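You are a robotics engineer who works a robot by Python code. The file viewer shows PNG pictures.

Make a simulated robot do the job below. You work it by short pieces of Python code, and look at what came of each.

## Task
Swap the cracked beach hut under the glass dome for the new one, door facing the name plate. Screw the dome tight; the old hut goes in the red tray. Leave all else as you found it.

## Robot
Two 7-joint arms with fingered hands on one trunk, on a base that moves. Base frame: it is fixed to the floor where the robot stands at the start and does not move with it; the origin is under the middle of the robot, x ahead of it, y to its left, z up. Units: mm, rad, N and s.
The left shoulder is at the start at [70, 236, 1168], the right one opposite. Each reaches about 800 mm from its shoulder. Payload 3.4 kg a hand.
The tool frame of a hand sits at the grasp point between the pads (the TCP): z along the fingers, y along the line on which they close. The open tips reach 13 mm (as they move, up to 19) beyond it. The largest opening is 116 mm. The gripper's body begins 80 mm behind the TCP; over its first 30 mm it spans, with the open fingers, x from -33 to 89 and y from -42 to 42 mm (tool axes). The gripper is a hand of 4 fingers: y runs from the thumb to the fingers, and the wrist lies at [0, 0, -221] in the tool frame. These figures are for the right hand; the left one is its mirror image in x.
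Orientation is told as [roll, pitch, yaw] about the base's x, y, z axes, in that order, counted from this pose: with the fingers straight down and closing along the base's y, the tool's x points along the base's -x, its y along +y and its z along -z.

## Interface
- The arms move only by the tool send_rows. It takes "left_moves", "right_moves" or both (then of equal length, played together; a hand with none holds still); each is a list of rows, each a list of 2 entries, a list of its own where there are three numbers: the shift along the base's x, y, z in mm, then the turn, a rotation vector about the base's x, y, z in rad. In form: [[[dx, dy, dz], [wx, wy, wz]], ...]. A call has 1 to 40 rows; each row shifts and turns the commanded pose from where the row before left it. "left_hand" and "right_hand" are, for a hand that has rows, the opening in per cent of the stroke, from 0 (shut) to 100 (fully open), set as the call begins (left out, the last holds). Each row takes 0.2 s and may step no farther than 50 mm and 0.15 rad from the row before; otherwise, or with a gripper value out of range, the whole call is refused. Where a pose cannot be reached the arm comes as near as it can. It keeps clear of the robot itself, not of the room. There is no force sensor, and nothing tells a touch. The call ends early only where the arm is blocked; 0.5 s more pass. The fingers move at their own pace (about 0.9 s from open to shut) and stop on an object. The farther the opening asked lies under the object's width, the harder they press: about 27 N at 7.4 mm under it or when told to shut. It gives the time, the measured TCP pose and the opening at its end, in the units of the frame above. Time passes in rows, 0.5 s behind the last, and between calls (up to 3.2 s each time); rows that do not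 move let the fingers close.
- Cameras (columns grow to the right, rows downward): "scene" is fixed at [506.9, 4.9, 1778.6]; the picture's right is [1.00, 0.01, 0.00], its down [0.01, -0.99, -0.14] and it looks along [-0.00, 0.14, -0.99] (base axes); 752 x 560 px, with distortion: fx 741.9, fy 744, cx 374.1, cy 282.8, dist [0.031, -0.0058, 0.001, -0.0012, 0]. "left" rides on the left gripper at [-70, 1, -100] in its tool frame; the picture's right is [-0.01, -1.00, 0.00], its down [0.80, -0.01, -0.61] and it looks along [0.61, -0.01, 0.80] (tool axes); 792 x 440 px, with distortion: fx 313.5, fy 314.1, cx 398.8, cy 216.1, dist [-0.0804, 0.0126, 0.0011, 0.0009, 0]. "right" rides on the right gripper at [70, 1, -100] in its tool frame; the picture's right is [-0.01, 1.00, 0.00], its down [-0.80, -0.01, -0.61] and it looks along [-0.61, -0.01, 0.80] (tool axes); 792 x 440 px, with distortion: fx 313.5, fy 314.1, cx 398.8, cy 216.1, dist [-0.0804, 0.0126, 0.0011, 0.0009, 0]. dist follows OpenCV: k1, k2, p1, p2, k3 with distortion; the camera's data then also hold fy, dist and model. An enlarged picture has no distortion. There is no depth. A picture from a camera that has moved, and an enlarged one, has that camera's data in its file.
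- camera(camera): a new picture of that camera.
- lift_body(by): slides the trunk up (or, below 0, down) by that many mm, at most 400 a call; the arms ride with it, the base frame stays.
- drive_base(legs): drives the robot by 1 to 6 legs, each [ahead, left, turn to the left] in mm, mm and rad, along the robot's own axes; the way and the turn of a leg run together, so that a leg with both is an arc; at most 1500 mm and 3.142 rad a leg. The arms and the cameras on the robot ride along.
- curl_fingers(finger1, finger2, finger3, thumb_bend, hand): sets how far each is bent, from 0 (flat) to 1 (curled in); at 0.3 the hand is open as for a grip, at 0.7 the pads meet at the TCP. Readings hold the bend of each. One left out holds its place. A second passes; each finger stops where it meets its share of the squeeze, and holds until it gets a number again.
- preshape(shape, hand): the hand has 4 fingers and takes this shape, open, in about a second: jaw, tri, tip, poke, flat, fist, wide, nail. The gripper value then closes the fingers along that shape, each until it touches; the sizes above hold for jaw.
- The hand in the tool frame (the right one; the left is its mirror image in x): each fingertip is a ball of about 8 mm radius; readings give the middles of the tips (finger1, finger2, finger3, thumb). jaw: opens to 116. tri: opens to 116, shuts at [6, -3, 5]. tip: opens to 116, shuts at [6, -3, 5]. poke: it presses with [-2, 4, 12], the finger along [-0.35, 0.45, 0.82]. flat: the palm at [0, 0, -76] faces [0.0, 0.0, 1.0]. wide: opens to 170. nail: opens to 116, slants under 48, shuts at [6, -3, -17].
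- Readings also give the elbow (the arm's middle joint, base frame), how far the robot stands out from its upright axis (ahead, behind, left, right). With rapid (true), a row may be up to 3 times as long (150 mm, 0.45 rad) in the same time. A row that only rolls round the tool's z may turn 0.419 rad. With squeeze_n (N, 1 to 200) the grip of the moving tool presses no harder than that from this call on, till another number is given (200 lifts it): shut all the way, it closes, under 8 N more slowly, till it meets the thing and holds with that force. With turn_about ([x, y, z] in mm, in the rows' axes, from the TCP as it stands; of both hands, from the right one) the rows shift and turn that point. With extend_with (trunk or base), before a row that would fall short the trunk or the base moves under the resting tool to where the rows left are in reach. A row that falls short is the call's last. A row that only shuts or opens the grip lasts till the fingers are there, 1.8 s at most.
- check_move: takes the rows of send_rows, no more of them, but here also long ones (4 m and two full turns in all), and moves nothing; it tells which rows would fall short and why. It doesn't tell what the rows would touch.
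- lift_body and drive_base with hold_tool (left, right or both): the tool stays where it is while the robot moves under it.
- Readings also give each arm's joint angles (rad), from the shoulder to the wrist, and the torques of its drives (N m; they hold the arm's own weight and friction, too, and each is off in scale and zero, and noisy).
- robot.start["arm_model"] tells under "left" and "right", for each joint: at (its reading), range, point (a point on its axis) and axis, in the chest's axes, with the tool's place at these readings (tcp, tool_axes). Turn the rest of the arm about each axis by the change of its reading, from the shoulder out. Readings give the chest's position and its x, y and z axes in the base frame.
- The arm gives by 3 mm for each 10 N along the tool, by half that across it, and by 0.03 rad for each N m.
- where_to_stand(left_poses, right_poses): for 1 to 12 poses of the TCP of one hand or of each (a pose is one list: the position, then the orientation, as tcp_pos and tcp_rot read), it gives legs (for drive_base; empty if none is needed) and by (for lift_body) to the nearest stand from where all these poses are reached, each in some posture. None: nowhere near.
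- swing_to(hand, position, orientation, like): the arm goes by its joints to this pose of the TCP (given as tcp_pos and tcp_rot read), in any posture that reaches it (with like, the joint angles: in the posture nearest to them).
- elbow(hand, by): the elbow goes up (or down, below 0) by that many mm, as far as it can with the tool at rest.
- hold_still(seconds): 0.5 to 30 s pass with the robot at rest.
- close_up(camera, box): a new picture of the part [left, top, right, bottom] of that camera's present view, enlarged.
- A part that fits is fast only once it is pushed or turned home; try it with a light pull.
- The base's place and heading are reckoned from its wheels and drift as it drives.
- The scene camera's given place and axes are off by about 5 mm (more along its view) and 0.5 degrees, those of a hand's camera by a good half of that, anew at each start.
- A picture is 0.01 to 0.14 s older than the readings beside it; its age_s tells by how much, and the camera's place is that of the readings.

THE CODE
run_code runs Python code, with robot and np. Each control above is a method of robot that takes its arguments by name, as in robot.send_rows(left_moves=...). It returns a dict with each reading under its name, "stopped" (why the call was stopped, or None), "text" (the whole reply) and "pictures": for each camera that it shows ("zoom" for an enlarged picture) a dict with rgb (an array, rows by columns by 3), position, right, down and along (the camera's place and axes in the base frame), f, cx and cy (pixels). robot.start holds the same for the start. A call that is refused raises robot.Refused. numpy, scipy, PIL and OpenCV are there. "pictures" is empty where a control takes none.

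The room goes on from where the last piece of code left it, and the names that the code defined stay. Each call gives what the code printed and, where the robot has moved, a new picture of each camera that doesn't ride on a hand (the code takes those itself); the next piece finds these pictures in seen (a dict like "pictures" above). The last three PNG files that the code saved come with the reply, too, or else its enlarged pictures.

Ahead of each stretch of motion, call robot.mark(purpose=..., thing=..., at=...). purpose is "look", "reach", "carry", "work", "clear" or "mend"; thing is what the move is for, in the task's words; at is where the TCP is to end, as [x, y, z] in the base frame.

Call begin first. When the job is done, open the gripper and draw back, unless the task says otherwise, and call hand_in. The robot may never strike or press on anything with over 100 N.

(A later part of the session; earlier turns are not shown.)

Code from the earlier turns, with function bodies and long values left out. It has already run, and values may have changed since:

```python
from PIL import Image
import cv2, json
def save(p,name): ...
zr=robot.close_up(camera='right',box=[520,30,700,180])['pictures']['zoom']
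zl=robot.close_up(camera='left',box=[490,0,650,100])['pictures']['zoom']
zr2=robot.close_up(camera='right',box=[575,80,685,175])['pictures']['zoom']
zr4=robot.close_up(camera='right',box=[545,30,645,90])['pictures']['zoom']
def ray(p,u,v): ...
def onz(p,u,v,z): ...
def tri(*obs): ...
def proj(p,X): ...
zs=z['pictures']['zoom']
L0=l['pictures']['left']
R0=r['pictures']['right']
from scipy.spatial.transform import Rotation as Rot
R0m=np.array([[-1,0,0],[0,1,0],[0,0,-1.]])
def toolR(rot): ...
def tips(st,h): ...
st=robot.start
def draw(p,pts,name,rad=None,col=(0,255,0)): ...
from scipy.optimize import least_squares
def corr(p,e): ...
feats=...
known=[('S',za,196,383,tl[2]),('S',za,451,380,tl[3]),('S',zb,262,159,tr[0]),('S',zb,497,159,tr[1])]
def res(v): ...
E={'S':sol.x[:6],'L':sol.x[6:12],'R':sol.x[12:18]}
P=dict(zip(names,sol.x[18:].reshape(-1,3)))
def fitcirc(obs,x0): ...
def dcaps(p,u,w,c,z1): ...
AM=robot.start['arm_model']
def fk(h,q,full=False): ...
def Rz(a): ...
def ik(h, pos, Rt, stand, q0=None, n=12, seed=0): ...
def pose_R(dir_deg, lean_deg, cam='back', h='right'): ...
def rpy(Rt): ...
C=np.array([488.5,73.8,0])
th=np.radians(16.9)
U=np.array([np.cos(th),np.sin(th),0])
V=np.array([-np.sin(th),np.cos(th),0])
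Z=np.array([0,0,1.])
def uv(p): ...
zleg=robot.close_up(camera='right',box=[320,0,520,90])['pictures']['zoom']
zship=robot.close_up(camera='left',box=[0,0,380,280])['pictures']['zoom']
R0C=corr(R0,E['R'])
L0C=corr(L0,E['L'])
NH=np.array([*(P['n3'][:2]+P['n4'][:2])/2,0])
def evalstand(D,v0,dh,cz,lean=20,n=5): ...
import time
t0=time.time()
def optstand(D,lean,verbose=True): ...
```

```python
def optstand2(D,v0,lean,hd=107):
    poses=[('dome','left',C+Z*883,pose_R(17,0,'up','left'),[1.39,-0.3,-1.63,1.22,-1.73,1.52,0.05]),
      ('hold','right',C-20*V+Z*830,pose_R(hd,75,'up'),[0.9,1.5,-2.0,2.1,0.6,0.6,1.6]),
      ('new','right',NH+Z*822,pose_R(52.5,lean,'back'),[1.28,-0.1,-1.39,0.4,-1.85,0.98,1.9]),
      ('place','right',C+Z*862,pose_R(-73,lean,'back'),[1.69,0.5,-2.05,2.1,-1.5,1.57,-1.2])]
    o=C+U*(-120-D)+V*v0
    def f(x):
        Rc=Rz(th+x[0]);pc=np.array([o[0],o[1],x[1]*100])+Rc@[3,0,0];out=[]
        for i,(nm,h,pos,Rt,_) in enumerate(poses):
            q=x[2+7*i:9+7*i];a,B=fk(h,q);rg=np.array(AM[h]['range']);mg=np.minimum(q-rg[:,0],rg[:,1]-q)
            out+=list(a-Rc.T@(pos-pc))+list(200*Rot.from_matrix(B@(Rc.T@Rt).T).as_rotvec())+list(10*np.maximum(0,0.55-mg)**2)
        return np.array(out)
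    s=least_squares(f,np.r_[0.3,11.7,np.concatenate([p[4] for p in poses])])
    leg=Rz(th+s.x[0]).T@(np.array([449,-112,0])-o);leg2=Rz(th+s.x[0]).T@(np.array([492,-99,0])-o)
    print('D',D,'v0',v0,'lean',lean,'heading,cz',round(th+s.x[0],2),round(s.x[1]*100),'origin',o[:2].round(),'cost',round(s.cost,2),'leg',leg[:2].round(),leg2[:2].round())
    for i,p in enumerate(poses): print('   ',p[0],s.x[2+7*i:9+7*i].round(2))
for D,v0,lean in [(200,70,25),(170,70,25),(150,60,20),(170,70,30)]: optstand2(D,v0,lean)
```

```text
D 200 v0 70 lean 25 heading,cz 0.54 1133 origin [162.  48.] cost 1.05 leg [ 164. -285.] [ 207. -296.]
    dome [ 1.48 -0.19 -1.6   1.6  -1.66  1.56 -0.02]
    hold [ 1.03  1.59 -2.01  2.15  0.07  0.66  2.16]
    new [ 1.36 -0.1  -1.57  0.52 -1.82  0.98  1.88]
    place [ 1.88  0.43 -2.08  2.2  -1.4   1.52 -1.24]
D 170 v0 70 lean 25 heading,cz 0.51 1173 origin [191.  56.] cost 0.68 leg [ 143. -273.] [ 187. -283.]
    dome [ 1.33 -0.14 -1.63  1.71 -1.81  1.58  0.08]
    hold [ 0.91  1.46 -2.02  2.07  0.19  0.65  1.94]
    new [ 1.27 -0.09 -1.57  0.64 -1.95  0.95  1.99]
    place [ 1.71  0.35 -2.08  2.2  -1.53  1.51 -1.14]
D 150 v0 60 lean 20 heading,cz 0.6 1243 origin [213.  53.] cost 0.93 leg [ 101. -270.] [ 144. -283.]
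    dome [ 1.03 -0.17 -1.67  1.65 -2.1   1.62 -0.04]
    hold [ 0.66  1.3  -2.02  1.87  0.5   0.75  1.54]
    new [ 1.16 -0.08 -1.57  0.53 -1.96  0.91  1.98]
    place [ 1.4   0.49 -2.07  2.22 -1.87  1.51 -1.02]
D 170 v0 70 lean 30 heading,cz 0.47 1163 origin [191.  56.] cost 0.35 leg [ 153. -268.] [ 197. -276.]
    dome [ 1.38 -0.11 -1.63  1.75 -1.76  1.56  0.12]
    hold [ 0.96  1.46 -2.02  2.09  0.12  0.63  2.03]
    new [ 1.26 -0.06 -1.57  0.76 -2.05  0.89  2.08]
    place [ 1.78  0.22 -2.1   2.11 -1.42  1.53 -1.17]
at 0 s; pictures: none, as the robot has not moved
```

```python
from scipy.spatial.transform import Slerp
from scipy.interpolate import PchipInterpolator
cmd={h:[np.array(st[h+'_tcp_pos'],float),toolR(st[h+'_tcp_rot'])] for h in('left','right')}
def sample(way,s):
    # way: list of (pos,R); s in 0..len-1
    i=min(int(s),len(way)-2);f=s-i
    rv=Rot.from_matrix(way[i+1][1]@way[i][1].T).as_rotvec()
    return way[i][0]*(1-f)+way[i+1][0]*f, Rot.from_rotvec(rv*f).as_matrix()@way[i][1]
def seglen(way,vm,wm):
    return np.array([max(np.linalg.norm(b[0]-a[0])/vm,np.linalg.norm(Rot.from_matrix(b[1]@a[1].T).as_rotvec())/wm,1e-6) for a,b in zip(way,way[1:])])
def mkrows(way,n,vm,wm,ease=True):
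    cum=np.r_[0,np.cumsum(seglen(way,vm,wm))]
    w=np.ones(n)
    if ease and n>=5: w[0]=.5;w[-1]=.35;w[-2]=.7
    t=np.r_[0,np.cumsum(w)]/w.sum()*cum[-1]
    ps=[sample(way,np.interp(x,cum,np.arange(len(way)))) for x in t]
    return [[(b[0]-a[0]).tolist(),Rot.from_matrix(b[1]@a[1].T).as_rotvec().tolist()] for a,b in zip(ps,ps[1:])]
def plan(vm=42,wm=0.14,n=None,**ways):
    W={h:[tuple(cmd[h])]+[(np.array(p,float),R) for p,R in w] for h,w in ways.items()}
    if n is None:
        n=int(np.ceil(max(seglen(w,vm,wm).sum() for w in W.values())))
        if n>=4: n+=2
    return {h+'_moves':mkrows(w,max(n,1),vm,wm) for h,w in W.items()}
def show(s,hs=('left','right')):
    print('t',s['t'],'stopped',s['stopped'])
    for h in hs:
        Rm=toolR(s[h+'_tcp_rot'])
        print(h,'pos',s[h+'_tcp_pos'],'err',(np.array(s[h+'_tcp_pos'])-cmd[h][0]).round(1),Rot.from_matrix(Rm@cmd[h][1].T).as_rotvec().round(3),'gap',s[h+'_finger_gap'],'q',np.round(s[h+'_joint angles'],2),'tq',s[h+'_joint torques'],'elbow',s[h+'_elbow'])
def send(rows,quiet=False,**kw):
    global last
    last=robot.send_rows(**rows,**kw)
    for h in('left','right'):
        for d,w in rows.get(h+'_moves',[]):
            cmd[h][0]=cmd[h][0]+d;cmd[h][1]=Rot.from_rotvec(w).as_matrix()@cmd[h][1]
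    if not quiet: show(last)
    elif last['stopped']: print('STOPPED',last['stopped'])
    return last
O=C+U*(-300)+V*100;HD=0.46
def pre(p,R):  # pose at the present stand that rides to (p,R) with the drive
    A=Rz(0.004-HD); return A@(p-O)+np.array([0.4,1.3,0]),A@R
Lp=pre(C+Z*985,pose_R(-140,0,'up','left'));Lm=((cmd['left'][0]+Lp[0])/2+[0,0,0],pose_R(-83,0,'up','left'))
Rp=pre(C-135*V+Z*885,pose_R(107,76,'up'))
print(Lp[0],Rp[0])
rows=plan(left=[Lm,Lp],right=[Rp]);print(len(rows['left_moves']))
c=robot.check_move(**rows);print(c['text'])
```

```text
[ 280.4839 -145.5094  985.    ] [ 258.8375 -278.7626  885.    ]
23
every row is in reach
left fingertips at the last pose, as now bent (base frame): [[275.0, -215.0, 981.0], [312.0, -206.0, 981.0], [280.0, -78.0, 981.0], [243.0, -87.0, 981.0]]
right fingertips at the last pose, as now bent (base frame): [[325.0, -280.0, 905.0], [323.0, -289.0, 868.0], [193.0, -268.0, 868.0], [194.0, -259.0, 905.0]]
at 0 s; pictures: scene
```

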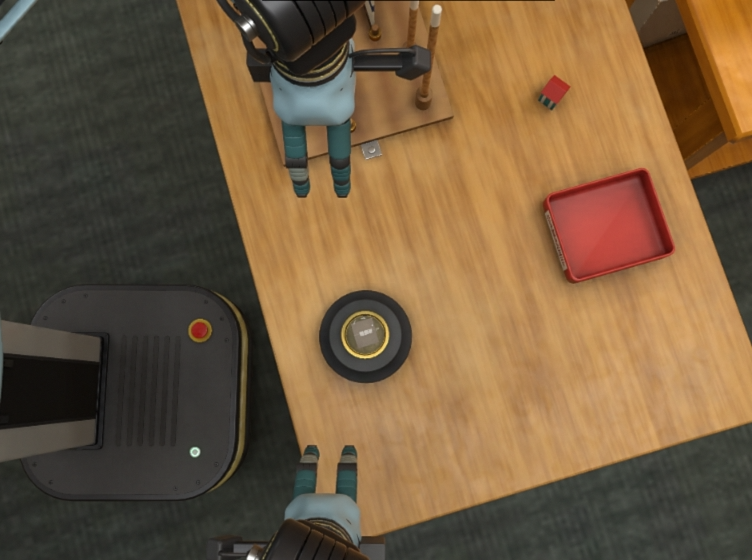

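```python
robot.mark(purpose='reach',thing='glass dome and its base',at=[488.5,73.8,888])
send(rows,left_hand=80)
dth=HD-0.004
leg=Rz(-0.004-dth/2)@(O-np.array([0.4,1.3,0]))/(np.sin(dth/2)/(dth/2))
print(leg)
if not last['stopped'] and np.linalg.norm(np.array(last['left_tcp_pos'])-cmd['left'][0])<10 and np.linalg.norm(np.array(last['right_tcp_pos'])-cmd['right'][0])<10:
    last=robot.drive_base(legs=[[float(leg[0]),float(leg[1]),float(dth)]])
    print(last['text'])
    for h in cmd: cmd[h]=[np.array(last[h+'_tcp_pos'],float),toolR(last[h+'_tcp_rot'])]
    L1=robot.camera(camera='left')['pictures']['left'];R1=robot.camera(camera='right')['pictures']['right']
    save(L1,'l.png');save(R1,'r.png')
```

```text
t 6.0 stopped None
left pos [278.9, -147.3, 985.8] err [-1.6 -1.8  0.8] [-0.003  0.005  0.   ] gap 92.7 q [ 1.62 -0.19 -1.49  1.65 -1.51  1.63 -2.62] tq [9.83, 0.0, 6.9, -0.31, 0.0, 0.06, -0.14] elbow [330.0, 159.7, 1183.8]
right pos [257.9, -278.6, 886.9] err [-0.9  0.2  1.9] [0.002 0.006 0.003] gap 116.0 q [ 0.53  1.78 -1.52  1.94  0.    1.12  2.18] tq [3.06, 9.32, 2.65, 1.22, 0.45, 0.56, 0.08] elbow [57.3, -507.6, 1194.1]
[187.6164  39.5999   0.    ]
t: 8.4
left_tcp_pos: [488.1, 70.8, 986.1]
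left_tcp_rot: [0.0, -0.004, -2.446]
left_finger_gap: 92.7
left_shape: jaw
left_bend: [0.38, 0.38, 0.38, 0.38]
left_fingertips: [[-18.8, 53.9, 5.7], [18.6, 54.4, 5.7], [18.7, -54.0, 4.8], [-19.5, -54.0, 4.7]]
left_joint angles: [1.621, -0.195, -1.489, 1.649, -1.513, 1.635, -2.62]
left_joint torques: [9.29, 1.19, 6.75, -0.7, -0.04, 0.02, -0.24]
left_elbow: [406.1, 366.2, 1186.5]
right_tcp_pos: [527.3, -56.1, 887.0]
right_tcp_rot: [-0.028, 1.33, -1.301]
right_finger_gap: 116.0
right_shape: jaw
right_bend: [0.3, 0.3, 0.3, 0.3]
right_fingertips: [[19.6, 65.5, 4.7], [-19.2, 65.8, 5.1], [-19.5, -66.5, 5.1], [19.4, -65.8, 4.6]]
right_joint angles: [0.531, 1.782, -1.518, 1.943, 0.002, 1.121, 2.178]
right_joint torques: [3.16, 8.07, 2.74, 1.23, 0.44, 0.53, 0.15]
right_elbow: [449.0, -351.4, 1195.9]
trunk travel left (down, up): [-677.0, 263.0]
robot x, y, heading: [170.6, 83.6, 0.445]
stands out: [392.0, 263.0, 295.0, 568.0]
chest position: [176.3, 79.5, 1170.3]
chest axes: [[0.8999, 0.4362, -0.0011], [-0.4362, 0.8999, 0.0024], [0.002, -0.0016, 1.0]]
at 8 s; pictures: scene, l.png, r.png
```

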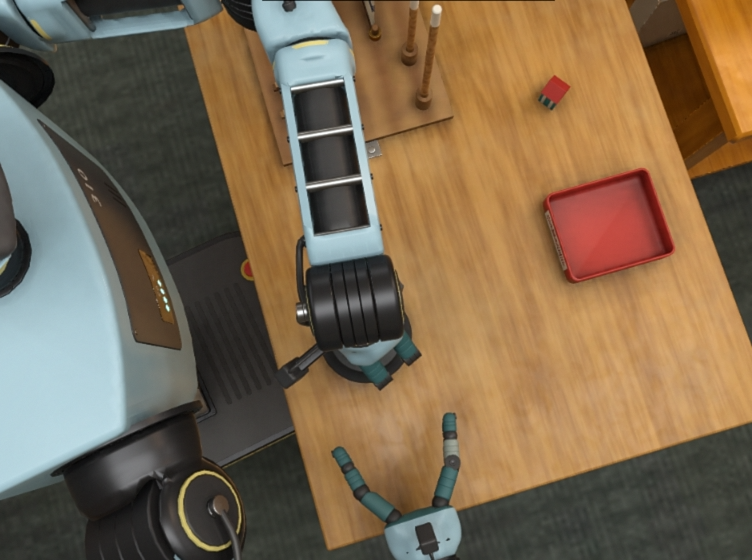

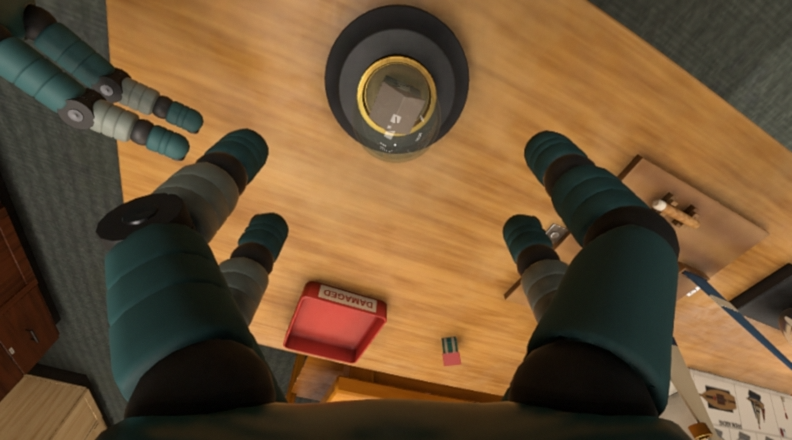

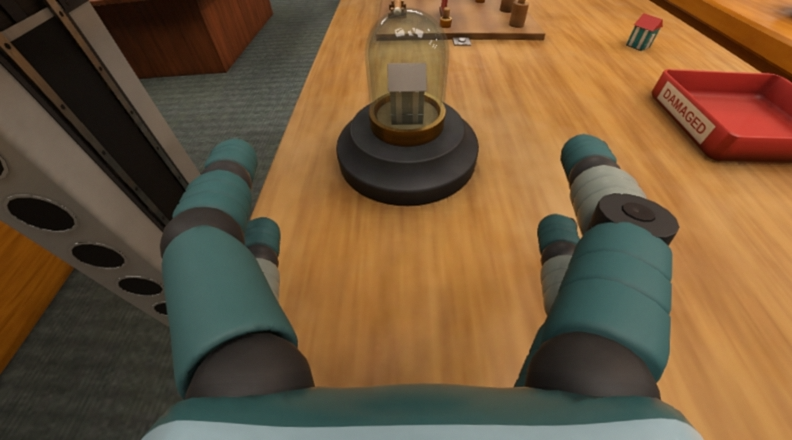

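```python
st1=last; S1=seen['scene']
def zoom(cam,box,name=None):
    p=robot.close_up(camera=cam,box=box)['pictures']['zoom']
    if name: save(p,name)
    return p
a1=zoom('right',[300,0,520,215],'a.png');b1=zoom('left',[300,0,500,175],'b.png');c1=zoom('right',[605,0,690,60],'c.png')
```

```text
at 8 s; pictures: a.png, b.png, c.png
```

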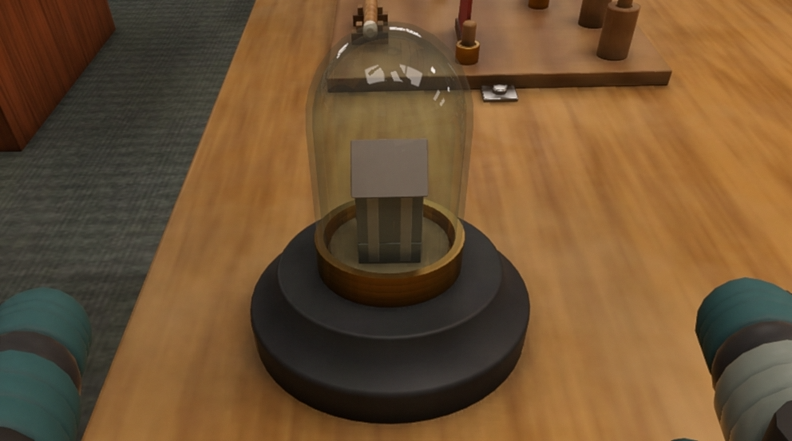

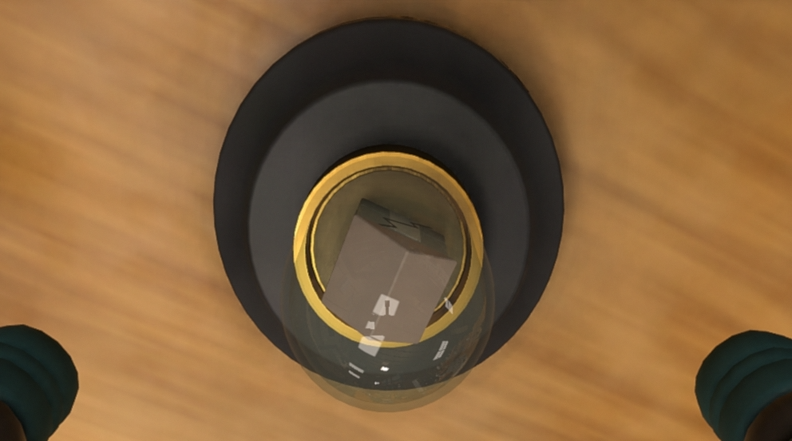

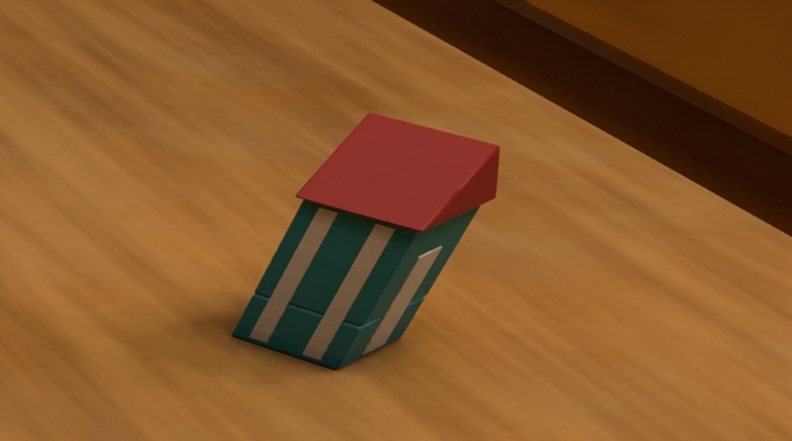

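```python
# observations: (camera, shot id, picture, u, v); shot 0 = before the drive
feats2={n:[(c,c+'0',p,u,v) for c,p,u,v in o] for n,o in feats.items()}
def add(n,*o): feats2.setdefault(n,[]).extend(o)
add('r1',('R','R1',a1,352,197),('L','L1',b1,356,214));add('r4',('R','R1',a1,428,195),('L','L1',b1,322,305))
add('r5',('R','R1',a1,351,141),('L','L1',b1,408,250));add('r6',('R','R1',a1,427,140));add('r2',('L','L1',b1,456,262))
add('n1',('R','R1',c1,296,197));add('n2',('R','R1',c1,421,231));add('n3',('R','R1',c1,370,113));add('n4',('R','R1',c1,499,146));add('n5',('R','R1',c1,232,335));add('n6',('R','R1',c1,336,369))
add('clip1',('R','R1',a1,517,99));add('clip2',('R','R1',a1,483,100));add('bc1',('R','R1',a1,671,71));add('bc2',('R','R1',a1,329,79),('L','L1',L1,639,155))
add('tc',('S','S0',S1,328,549))
circ={'rim':[('S','S0',zs,u,v) for u,v in [(151,275),(605,275),(378,49),(378,503)]]+[('R','R0',zr4,u,v) for u,v in [(217,234),(350,162),(530,114),(60,410)]]+[('L','L0',zl,131,150),('L','L0',zl,300,356),('R','R0',zr,516,175)]+[('R','R1',a1,251,305),('R','R1',a1,530,305),('L','L1',b1,213,205),('L','L1',b1,564,205),('L','L1',b1,388,390)],
 'foot':[('R','R1',a1,390,423),('R','R1',a1,300,396),('R','R1',a1,480,396),('R','R0',zr4,179,220),('L','L0',zl,116,160)],
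 'step':[('S','S0',zs,u,v) for u,v in [(201,270),(555,270),(378,94),(378,447)]]+[('R','R0',zr4,580,249),('R','R0',zr4,400,300),('R','R0',zr4,230,422),('L','L0',zl,197,180),('L','L0',zl,320,319),('R','R1',a1,390,338),('R','R1',a1,278,265),('R','R1',a1,502,265),('L','L1',b1,390,81),('L','L1',b1,248,222),('L','L1',b1,529,222)],
 'ring':[('S','S0',zs,u,v) for u,v in [(261,266),(493,266),(377,151),(377,382)]]+[('R','R0',zr2,u,v) for u,v in [(153,245),(360,48),(450,125)]]+[('L','L0',zl,u,v) for u,v in [(278,190),(350,268),(440,6)]]+[('R','R1',a1,315,235),('R','R1',a1,465,235),('R','R1',a1,390,279),('L','L1',b1,388,151),('L','L1',b1,293,250),('L','L1',b1,484,250),('L','L1',b1,388,347)]}
def moved(p,d):   # the picture's pose, read after the drive, taken to the start frame
    q=dict(p);A=Rz(d[2]);q['position']=A@(np.array(p['position'])-C)+C+[d[0],d[1],0]
    for k in('right','down','along'):q[k]=A@np.array(p[k])
    return q
names=list(feats2);cn=list(circ);shots=['L0','R0','L1','R1']
def unpack(v):
    E={'S':v[:6],'L':v[6:12],'R':v[12:18]};dr=v[18:21];N={s:v[21+6*i:27+6*i] for i,s in enumerate(shots)};k=21+6*len(shots)
    cc=v[k:k+2];cz=v[k+2:k+2+2*len(cn)].reshape(-1,2);X=v[k+2+2*len(cn):].reshape(-1,3)
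    return E,dr,N,cc,cz,X
def res2(v,rep=False):
    E,dr,N,cc,cz,X=unpack(v);out=[];cache={}
    def cam(c,s,p):
        if id(p) not in cache:
            q=corr(p,E[c]+(N[s] if s in N else 0));cache[id(p)]=moved(q,dr) if s[1]!='0' else q
        return cache[id(p)]
    for n,x in zip(names,X):
        for c,s,p,u,vv in feats2[n]:
            d=(x-p['position'])@p['along']; sg=max(0.3*p['f']/d,1.0);e=(proj(cam(c,s,p),x)[0]-[u,vv])/sg;out+=list(e)
            if rep and np.abs(e).max()>2: print(n,s,e.round(1))
    for n,(zc,rc) in zip(cn,cz):
        for c,s,p,u,vv in circ[n]:
            e=(np.linalg.norm(onz(cam(c,s,p),u,vv,zc)[:2]-cc)-rc)/0.35;out.append(e)
            if rep and abs(e)>2: print(n,s,u,vv,round(e,1))
    out.append((cz[0,1]-cz[1,1])/0.1)
    for c,p,u,vv,x in known: out+=list((proj(corr(p,E[c]),x)[0]-[u,vv])/np.array([5,8]))
    out+=list(E['S']/np.array([3,3,6,.006,.006,.006]))
    for c in 'LR': out+=list(E[c]/np.array([1.7,1.7,2,.0035,.0035,.0035]))
    for s in shots: out+=list(N[s]/np.array([.5,.5,.5,.0015,.0015,.0015]))
    out+=list(dr/np.array([10,10,.03]))
    return np.array(out)
v0=np.r_[E['S'],E['L'],E['R'],np.zeros(3+24),C[:2],[815,60,800,60,832,46,845.5,29.6],np.concatenate([P[n] for n in names])]
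sol2=least_squares(res2,v0,x_scale='jac',loss='soft_l1',max_nfev=25);res2(sol2.x,True)
E2,dr,N2,cc,cz,X=unpack(sol2.x);P2=dict(zip(names,X))
def tonow(p): return Rz(-dr[2])@(np.array(p,float)-C-[dr[0],dr[1],0])+C
print(E2,dr,cc,cz.round(1),sol2.cost,sep='\n')
for n in names: print(n,tonow(P2[n]).round(1))
print('axis now',tonow([*cc,0]))
```

```text
r1 L0 [ 2.1 -7.8]
foot R1 390 423 3.0
foot R1 300 396 -2.9
foot R1 480 396 -2.3
step R0 400 300 -2.9
{'S': array([-2.2849, -3.4482,  3.2955, -0.0042, -0.0047,  0.0036]), 'L': array([-0.6112,  0.1515,  2.7201,  0.001 ,  0.0024,  0.0001]), 'R': array([-3.6491, -0.0961, -2.6805,  0.0022, -0.0068,  0.0012])}
[-2.0686  0.8207  0.0034]
[488.1046  72.8326]
[[812.8  60.3]
 [799.6  60.3]
 [829.9  46. ]
 [843.5  29.7]]
46.95142051452768
r1 [481.7  53.5 867.3]
r2 [473.3  83.  868. ]
r3 [498.4  90.8 867.5]
r4 [507.2  61.3 868.1]
r5 [477.3  68.1 880. ]
r6 [502.9  75.7 880.1]
n1 [722.7 396.2 826.2]
n2 [743.4 380.2 826.4]
n3 [732.1 408.6 838.8]
n4 [752.9 392.3 838.8]
n5 [724.8 396.7 798.3]
n6 [743.5 382.2 798.3]
clip [496.7 324.7 803.4]
clip1 [510.4 319.  799.7]
clip2 [488.3 312.5 799.3]
bc1 [607.4 370.4 807.4]
bc2 [378.2 302.4 806. ]
tc [ 444.8 -195.3  799.2]
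axis now [490.167   72.0062   0.    ]
at 8 s; pictures: none, as the robot has not moved
```

```python
C1=np.array([490.2,72.0,0]);ZT=799.3
robot.mark(purpose='reach',thing='base of the glass dome',at=(C1-12*V+Z*829).tolist())
last=robot.preshape(shape='wide',hand='right');print(last['right_fingertips'],last['right_finger_gap'],last['right_bend'])
Rhold=pose_R(107,78,'up');Phold=C1-12*V+Z*829
Lg=pose_R(-153,0,'up','left')
rows=plan(vm=25,left=[(C1+Z*935,Lg),(C1+Z*886,Lg)],right=[(Phold-40*V+Z*6,Rhold),(Phold,Rhold)])
print(robot.check_move(**rows)['text'])
```

```text
[[18.0, 94.4, -13.0], [-19.1, 94.1, -13.1], [-18.3, -93.2, -13.0], [19.3, -93.6, -12.9]] 169.5 [0.0, 0.0, 0.0, 0.0]
every row is in reach
left fingertips at the last pose, as now bent (base frame): [[497.0, 15.0, 881.0], [531.0, 33.0, 881.0], [482.0, 129.0, 881.0], [448.0, 112.0, 881.0]]
right fingertips at the last pose, as now bent (base frame): [[587.0, 79.0, 851.0], [589.0, 72.0, 814.0], [410.0, 17.0, 813.0], [407.0, 25.0, 850.0]]
at 9 s; pictures: scene
```

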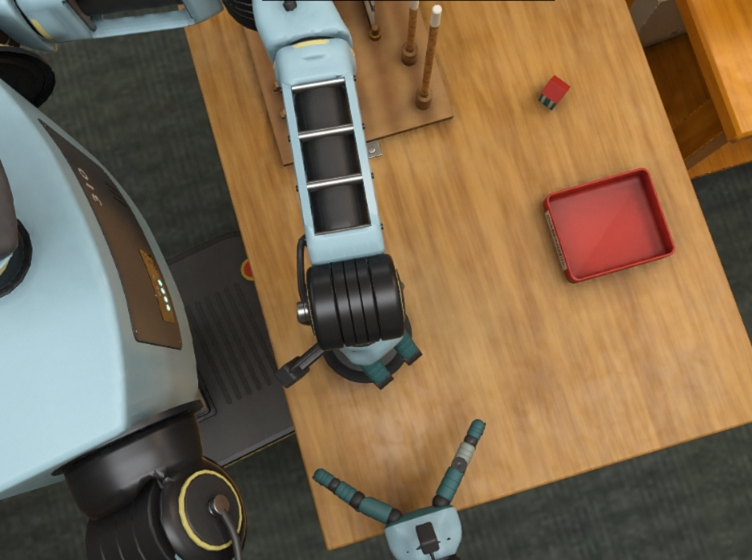

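```python
rows=plan(vm=25,left=[(C1+Z*935,Lg),(C1+Z*886,Lg)],right=[(Phold-22*V+Z*4,Rhold)])
send(rows,left_hand=68,right_hand=88)
def cams(*hs):
    out=[]
    for h in hs:
        p=robot.camera(camera=h)['pictures'][h];save(p,h[0]+'.png');out.append(p)
    return out if len(out)>1 else out[0]
L2,R2=cams('left','right');st2=last
print(tips(last,'left').round(1),tips(last,'right').round(1))
s2=zoom('scene',[260,270,520,500],'a.png')
```

```text
t 11.2 stopped None
left pos [490.5, 73.1, 885.0] err [ 0.3  1.1 -1. ] [0.004 0.001 0.001] gap 78.3 q [ 1.48 -0.2  -1.7   1.63 -1.66  1.46 -2.85] tq [8.98, -1.07, 6.62, -0.08, -0.09, -0.04, -0.23] elbow [403.8, 366.7, 1142.2]
right pos [500.0, 38.7, 834.1] err [-0.1 -0.8  1.1] [0.001 0.004 0.001] gap 150.0 q [ 0.49  1.48 -1.52  1.95  0.02  0.84  2.11] tq [3.86, 7.07, 2.64, 2.36, 0.4, 0.62, 0.07] elbow [481.2, -331.4, 1121.2]
[[494.4  21.6 879.3]
 [528.7  39.7 880. ]
 [486.2 123.6 880.5]
 [453.  106.6 881.2]] [[579.7  62.9 852.6]
 [582.2  55.  816. ]
 [424.6   5.5 817.1]
 [420.6  12.7 855.1]]
at 11 s; pictures: scene, l.png, r.png, a.png
```

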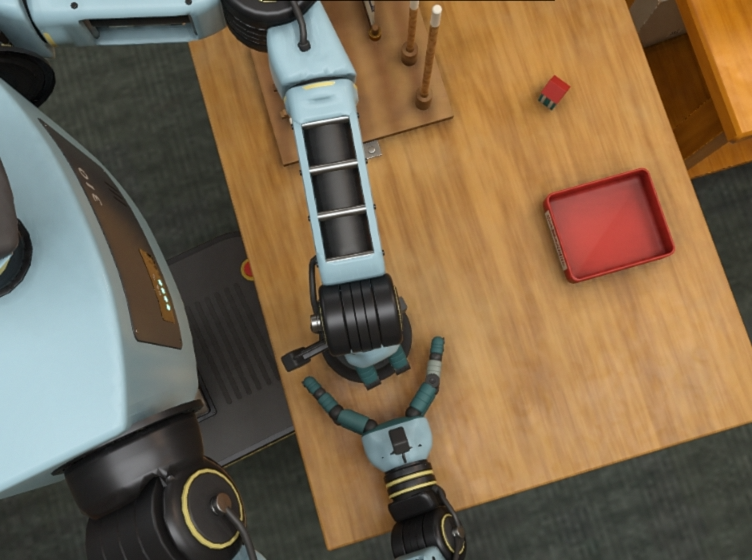

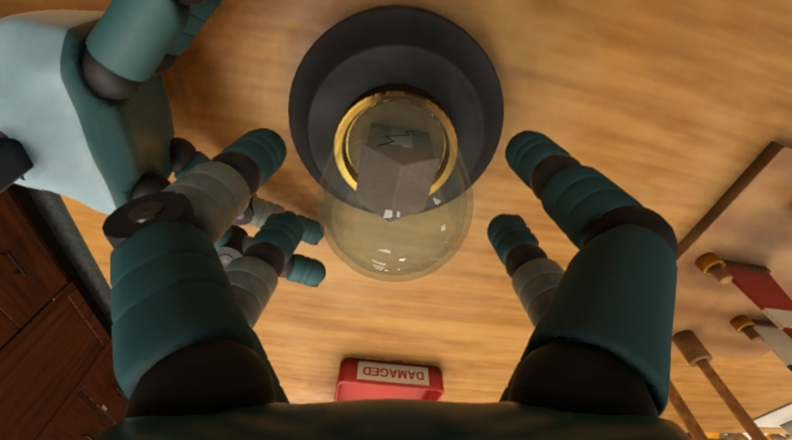

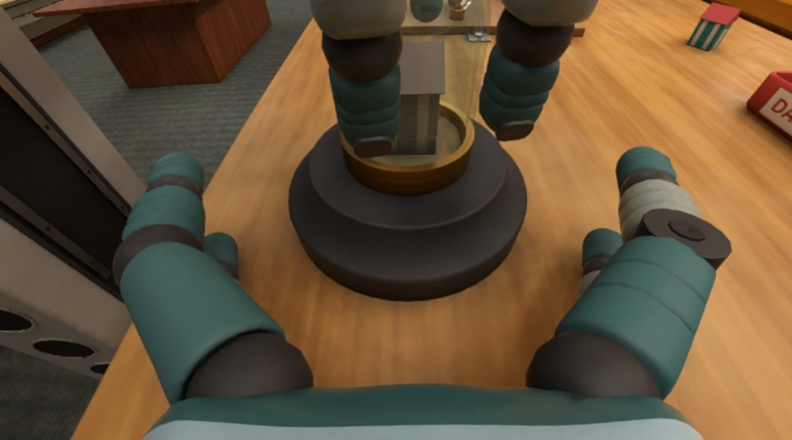

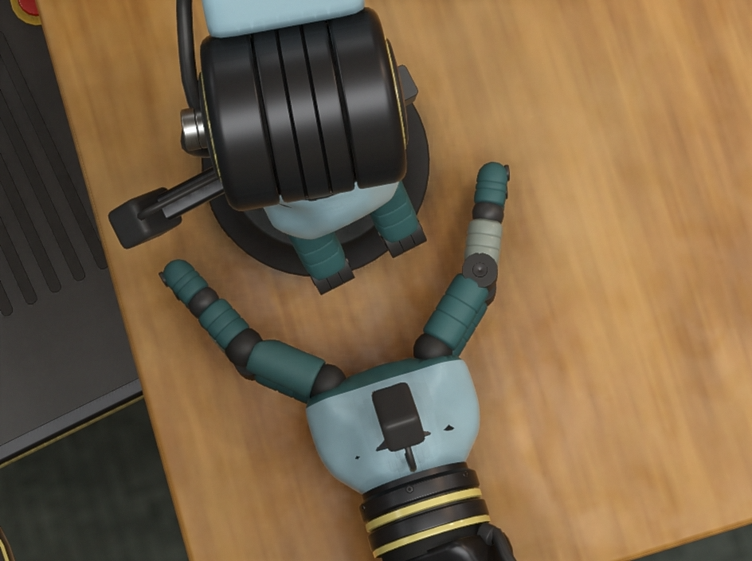

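```python
def circle(c,zc,r,n=72):
    a=np.linspace(0,2*np.pi,n,endpoint=False);return np.c_[c[0]+r*np.cos(a),c[1]+r*np.sin(a),np.full(n,zc)]
a2=zoom('right',[270,90,550,310]);b2=zoom('left',[270,0,530,290])
pts=np.vstack([circle(C1,zc,r) for zc,r in cz])
draw(corr(a2,E2['R']),pts,'a.png');draw(corr(b2,E2['L']),pts,'b.png')
im=corr(R2,E2['R']);draw(im,np.vstack([tips(last,'left'),tips(last,'right')]),'c.png',8)
```

```text
at 11 s; pictures: a.png, b.png, c.png
```

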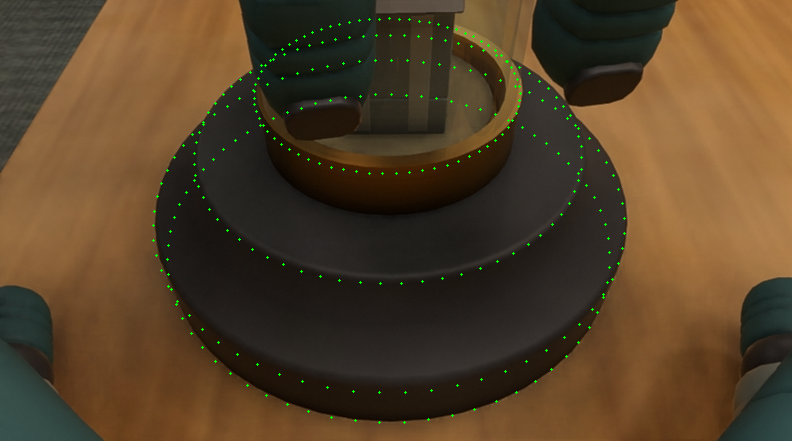

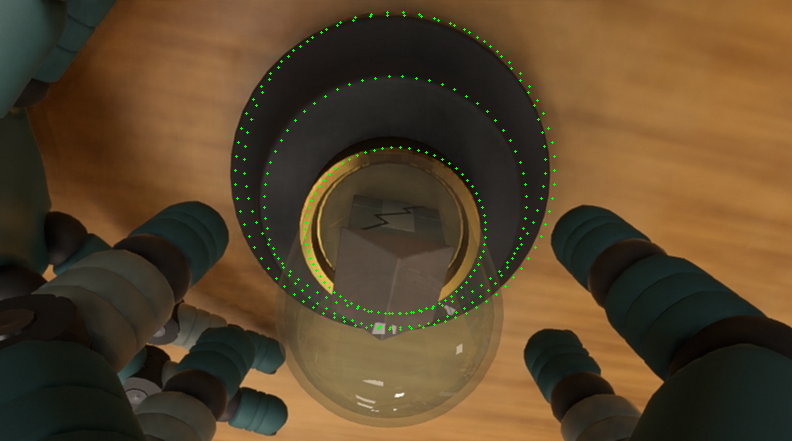

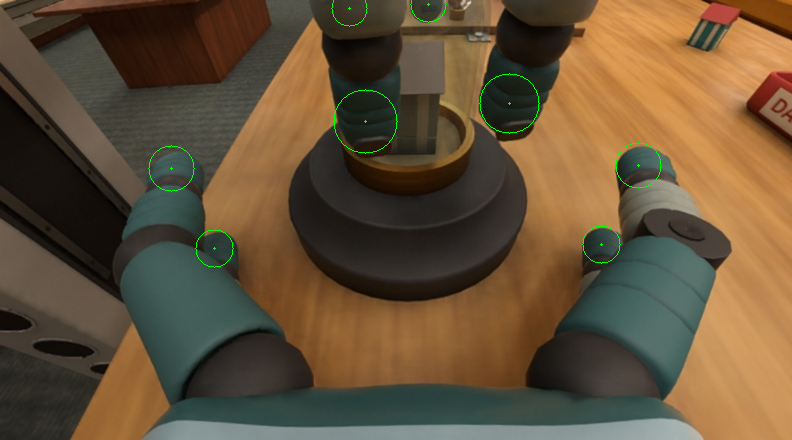

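```python
Phold=C1-12*V+Z*828.3
send(plan(vm=9,right=[(Phold,Rhold)]))
robot.mark(purpose='reach',thing='glass dome and its base',at=(C1+Z*886).tolist())
Z0=[[0,0,0],[0,0,0]]
send({'left_moves':[Z0]*4,'right_moves':[Z0]*4},left_hand=0,right_hand=61)
st3=last
print(last['left_fingertips'],last['right_fingertips'],last['left_bend'],last['right_bend'])
print(tips(last,'left').round(1),tips(last,'right').round(1))
L3,R3=cams('left','right')
```

```text
t 12.2 stopped None
left pos [490.5, 73.1, 885.0] err [ 0.3  1.1 -1. ] [0.003 0.    0.001] gap 78.3 q [ 1.48 -0.2  -1.7   1.63 -1.66  1.46 -2.85] tq [9.39, -1.06, 6.87, 0.09, -0.01, 0.04, -0.19] elbow [403.8, 366.7, 1142.2]
right pos [494.4, 60.4, 829.1] err [ 0.7 -0.1  0.8] [0.001 0.004 0.004] gap 150.0 q [ 0.49  1.43 -1.52  1.97  0.02  0.78  2.11] tq [5.11, 6.55, 2.31, 2.58, 0.21, 0.6, 0.16] elbow [485.6, -327.4, 1112.9]
t 15.3 stopped None
left pos [490.9, 73.2, 885.6] err [ 0.7  1.2 -0.4] [0.003 0.    0.002] gap 40.6 q [ 1.48 -0.2  -1.7   1.63 -1.67  1.46 -2.85] tq [9.9, -1.24, 8.34, 0.31, -0.02, -0.43, -0.21] elbow [404.2, 361.8, 1143.2]
right pos [494.4, 60.2, 829.1] err [ 0.7 -0.3  0.8] [-0.001  0.003  0.001] gap 103.7 q [ 0.49  1.43 -1.52  1.97  0.02  0.78  2.11] tq [3.9, 6.56, 2.45, 2.36, 0.49, 0.56, 0.1] elbow [485.3, -327.2, 1112.9]
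[[-19.0, 28.7, 4.4], [19.3, 27.4, 4.0], [18.4, -27.1, 4.3], [-20.0, -25.7, 2.9]] [[18.7, 60.4, 3.3], [-18.7, 63.3, 4.0], [-19.2, -63.7, 3.5], [19.6, -60.2, 5.0]] [0.57, 0.57, 0.57, 0.56] [0.35, 0.32, 0.32, 0.34]
[[487.1  39.  881.1]
 [520.6  57.6 881.5]
 [494.9 105.7 881.4]
 [461.4  87.  882.8]] [[550.1  84.7 846.5]
 [554.8  78.7 809.7]
 [433.6  41.  809.8]
 [434.3  51.2 847.5]]
at 15 s; pictures: scene, l.png, r.png
```

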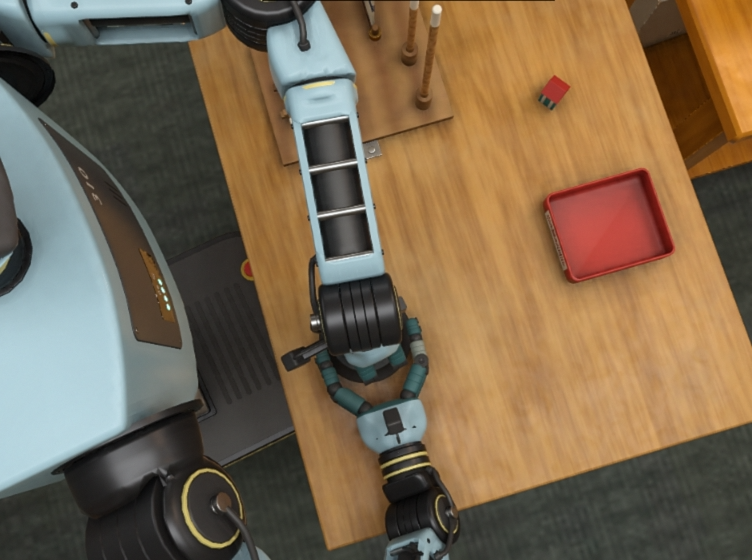

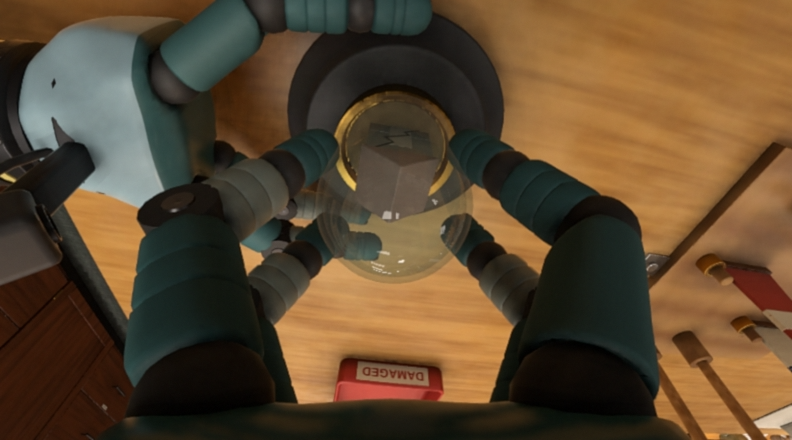

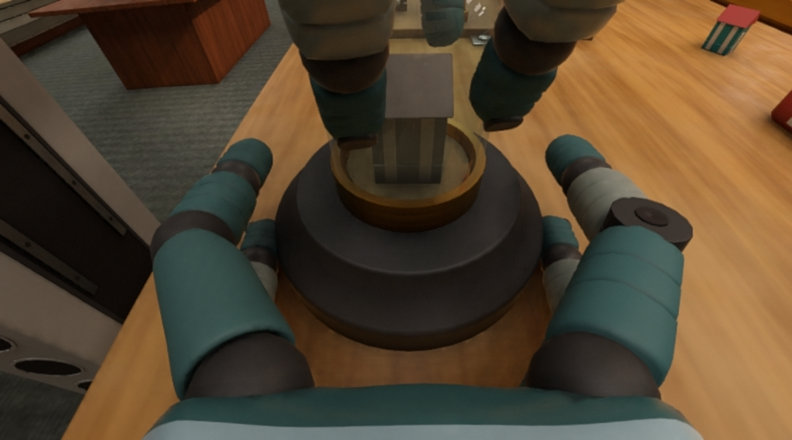

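```python
robot.mark(purpose='work',thing='unscrew the glass dome',at=(C1+Z*886).tolist())
ws=[.04,.07,.1,.12,.12,.12,.08]
send({'left_moves':[[[0,0,0],[0,0,w]] for w in ws],'right_moves':[Z0]*len(ws)},right_hand=58)
print(last['left_fingertips'],last['right_fingertips'])
L4,R4=cams('left','right')
```

```text
t 17.3 stopped None
left pos [490.7, 72.9, 885.8] err [ 0.5  0.9 -0.2] [0.004 0.001 0.002] gap 40.6 q [ 1.47 -0.2  -1.7   1.62 -1.68  1.47 -2.2 ] tq [9.61, -1.17, 8.15, 0.43, -0.05, -0.59, -0.13] elbow [405.9, 363.7, 1139.2]
right pos [494.2, 60.8, 828.7] err [0.5 0.3 0.4] [0.001 0.004 0.001] gap 99.0 q [ 0.49  1.43 -1.52  1.97  0.02  0.78  2.11] tq [4.85, 7.15, 2.2, 1.93, 0.31, 0.44, 0.2] elbow [484.1, -323.1, 1110.5]
[[-19.0, 28.7, 4.4], [19.3, 27.4, 4.0], [18.4, -27.1, 4.3], [-20.0, -25.7, 2.9]] [[19.0, 57.0, 4.8], [-19.2, 63.4, 3.2], [-18.9, -62.7, 3.0], [19.1, -57.2, 4.8]]
at 17 s; pictures: scene, l.png, r.png
```

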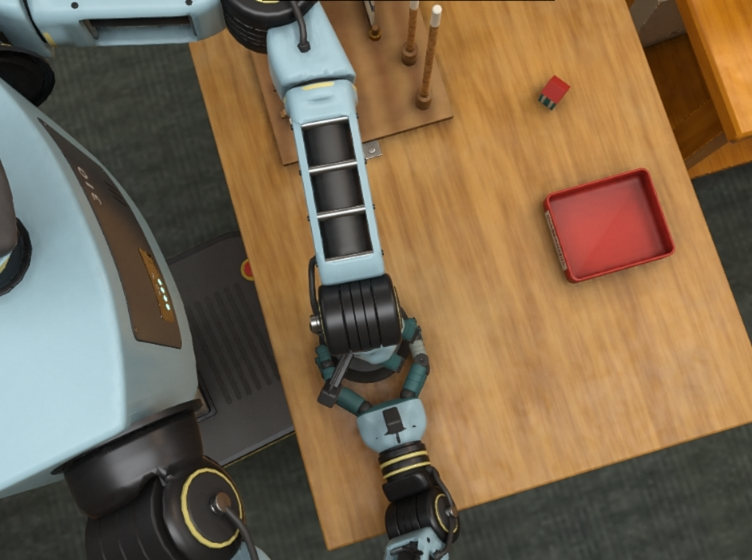

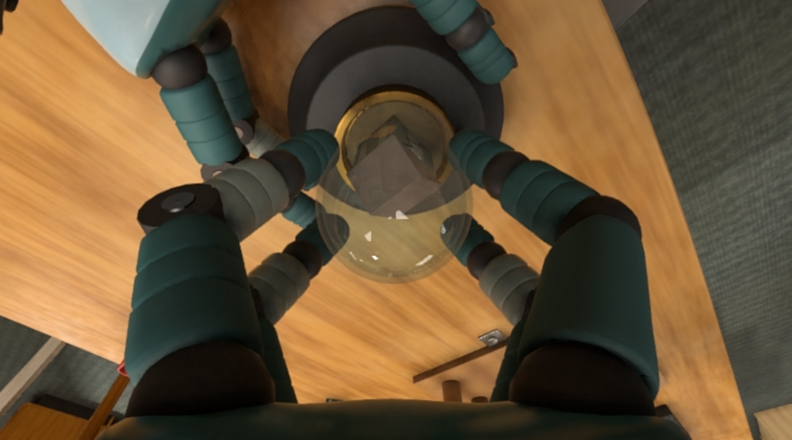

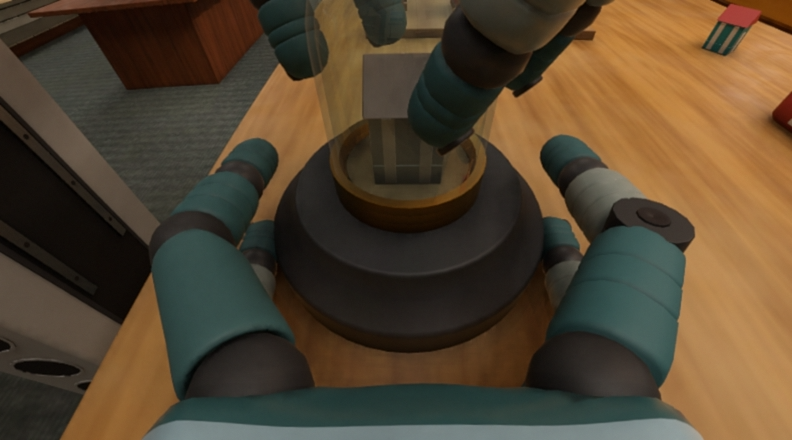

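```python
turned=sum(ws)
def turn(total,rise_per_rad,step=0.3,**kw):
    global turned
    n=max(1,int(np.ceil(abs(total)/step)))
    w=np.ones(n+1);w[0]=.5;w[-1]=.5;w=w/w.sum()*total
    r=send({'left_moves':[[[0,0,float(x*rise_per_rad)],(cmd['left'][1][:,2]*-x).tolist()] for x in w]},**kw)
    turned+=total;print('turned',round(turned,2));return r
print(cmd['left'][1][:,2])
turn(2.4,0.5)
print(last['left_fingertips'])
L5,R5=cams('left','right')
def crop(p,box,k=4): return cv2.resize(p['rgb'][box[1]:box[3],box[0]:box[2]],None,fx=k,fy=k,interpolation=cv2.INTER_CUBIC)
bx=[320,110,500,250]
Image.fromarray(np.hstack([crop(R3,bx,3),crop(R4,bx,3),crop(R5,bx,3)])).save('a.png')
```

```text
[-0. -0. -1.]
t 19.8 stopped None
left pos [489.8, 71.7, 885.2] err [-0.4 -0.3 -2. ] [0.002 0.005 0.   ] gap 40.0 q [ 1.35 -0.19 -1.61  1.63 -1.79  1.58  0.18] tq [9.88, -1.58, 7.82, 1.83, 0.37, 0.45, -0.13] elbow [400.8, 364.6, 1111.4]
right pos [494.5, 60.0, 828.8] err [ 0.8 -0.5  0.5] [-0.002  0.003  0.002] gap 99.6 q [ 0.49  1.43 -1.52  1.97  0.02  0.77  2.11] tq [5.18, 6.19, 2.83, 2.35, 0.41, 0.26, 0.14] elbow [485.4, -326.6, 1109.6]
turned 3.05
[[-19.0, 28.7, 4.4], [19.3, 27.4, 4.0], [18.4, -27.1, 4.3], [-20.0, -25.7, 2.9]]
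at 20 s; pictures: scene, l.png, r.png, a.png
```

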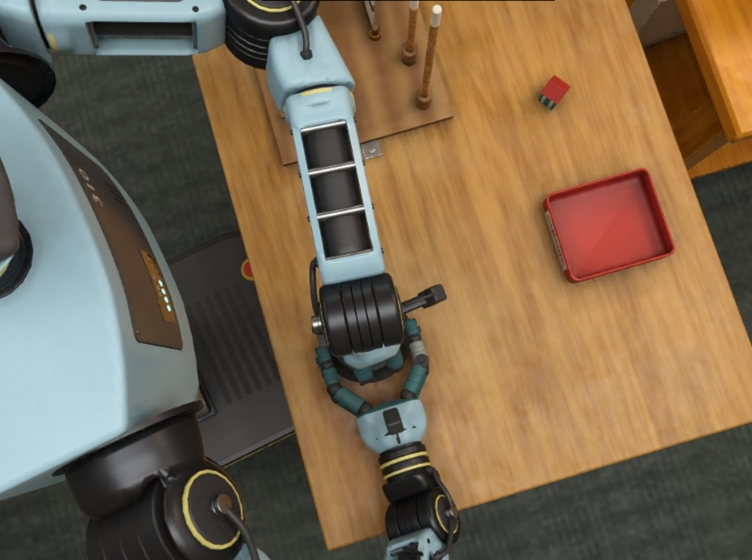

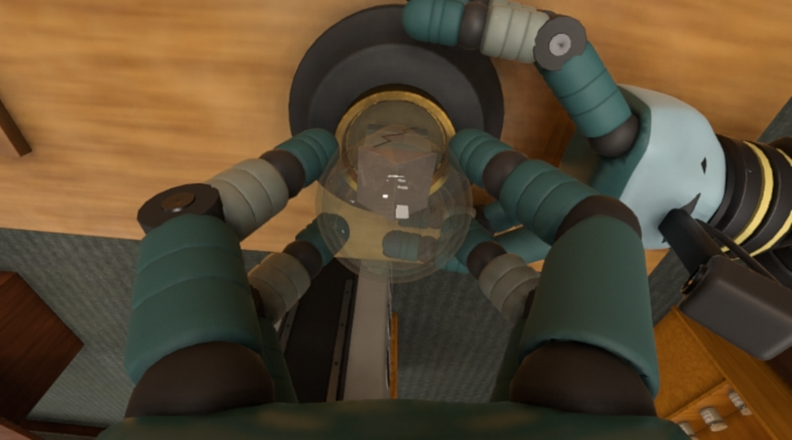

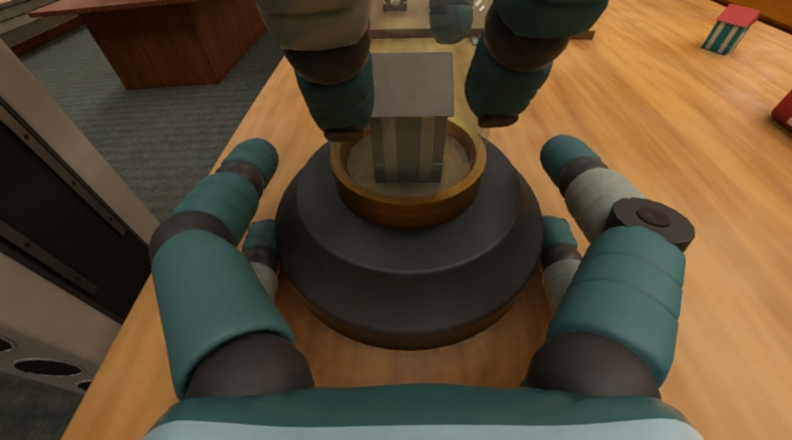

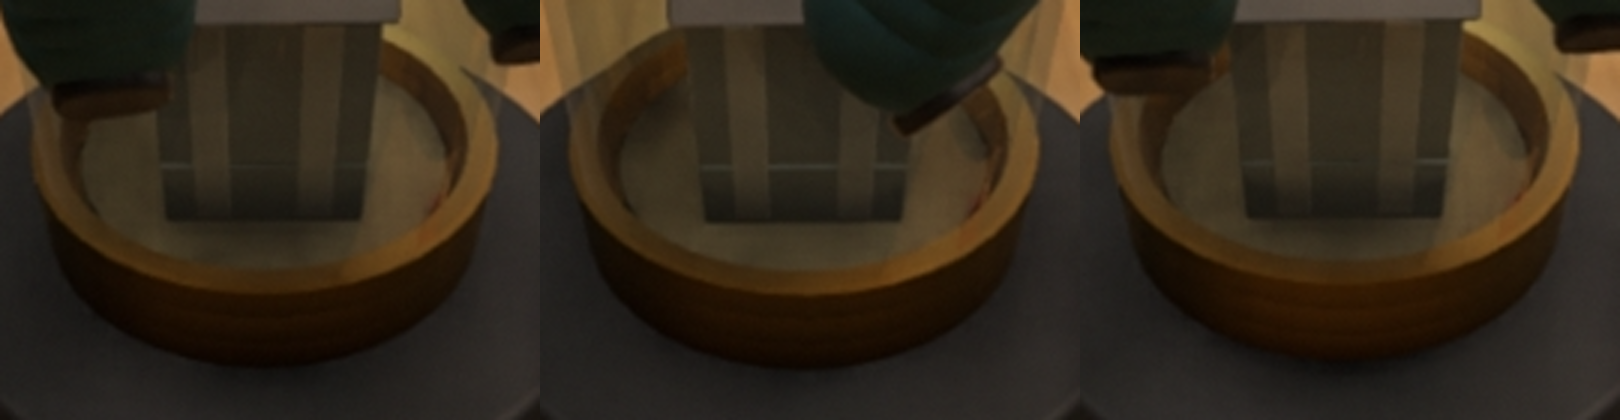

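```python
turn(2.65,0.4)
print(last['left_fingertips'])
L6,R6=cams('left','right')
Image.fromarray(np.hstack([crop(R3,bx,3),crop(R5,bx,3),crop(R6,bx,3)])).save('a.png')
```

```text
t 22.4 stopped None
left pos [490.3, 73.6, 886.7] err [ 0.1  1.6 -1.6] [ 0.002 -0.001  0.007] gap 40.0 q [ 1.12 -0.19 -1.47  1.63 -2.02  1.78  2.77] tq [8.43, -5.39, 7.2, 3.42, 0.57, -0.16, -0.13] elbow [383.0, 355.0, 1058.6]
right pos [494.6, 60.1, 828.8] err [ 0.9 -0.4  0.5] [-0.     0.004 -0.001] gap 99.7 q [ 0.48  1.43 -1.52  1.96  0.02  0.78  2.11] tq [4.5, 6.86, 2.99, 1.91, 0.43, 0.14, 0.11] elbow [485.3, -326.5, 1112.2]
turned 5.7
[[-19.0, 28.7, 4.4], [19.3, 27.4, 4.0], [18.4, -27.1, 4.3], [-18.3, -25.5, 4.0]]
at 22 s; pictures: scene, l.png, r.png, a.png
```

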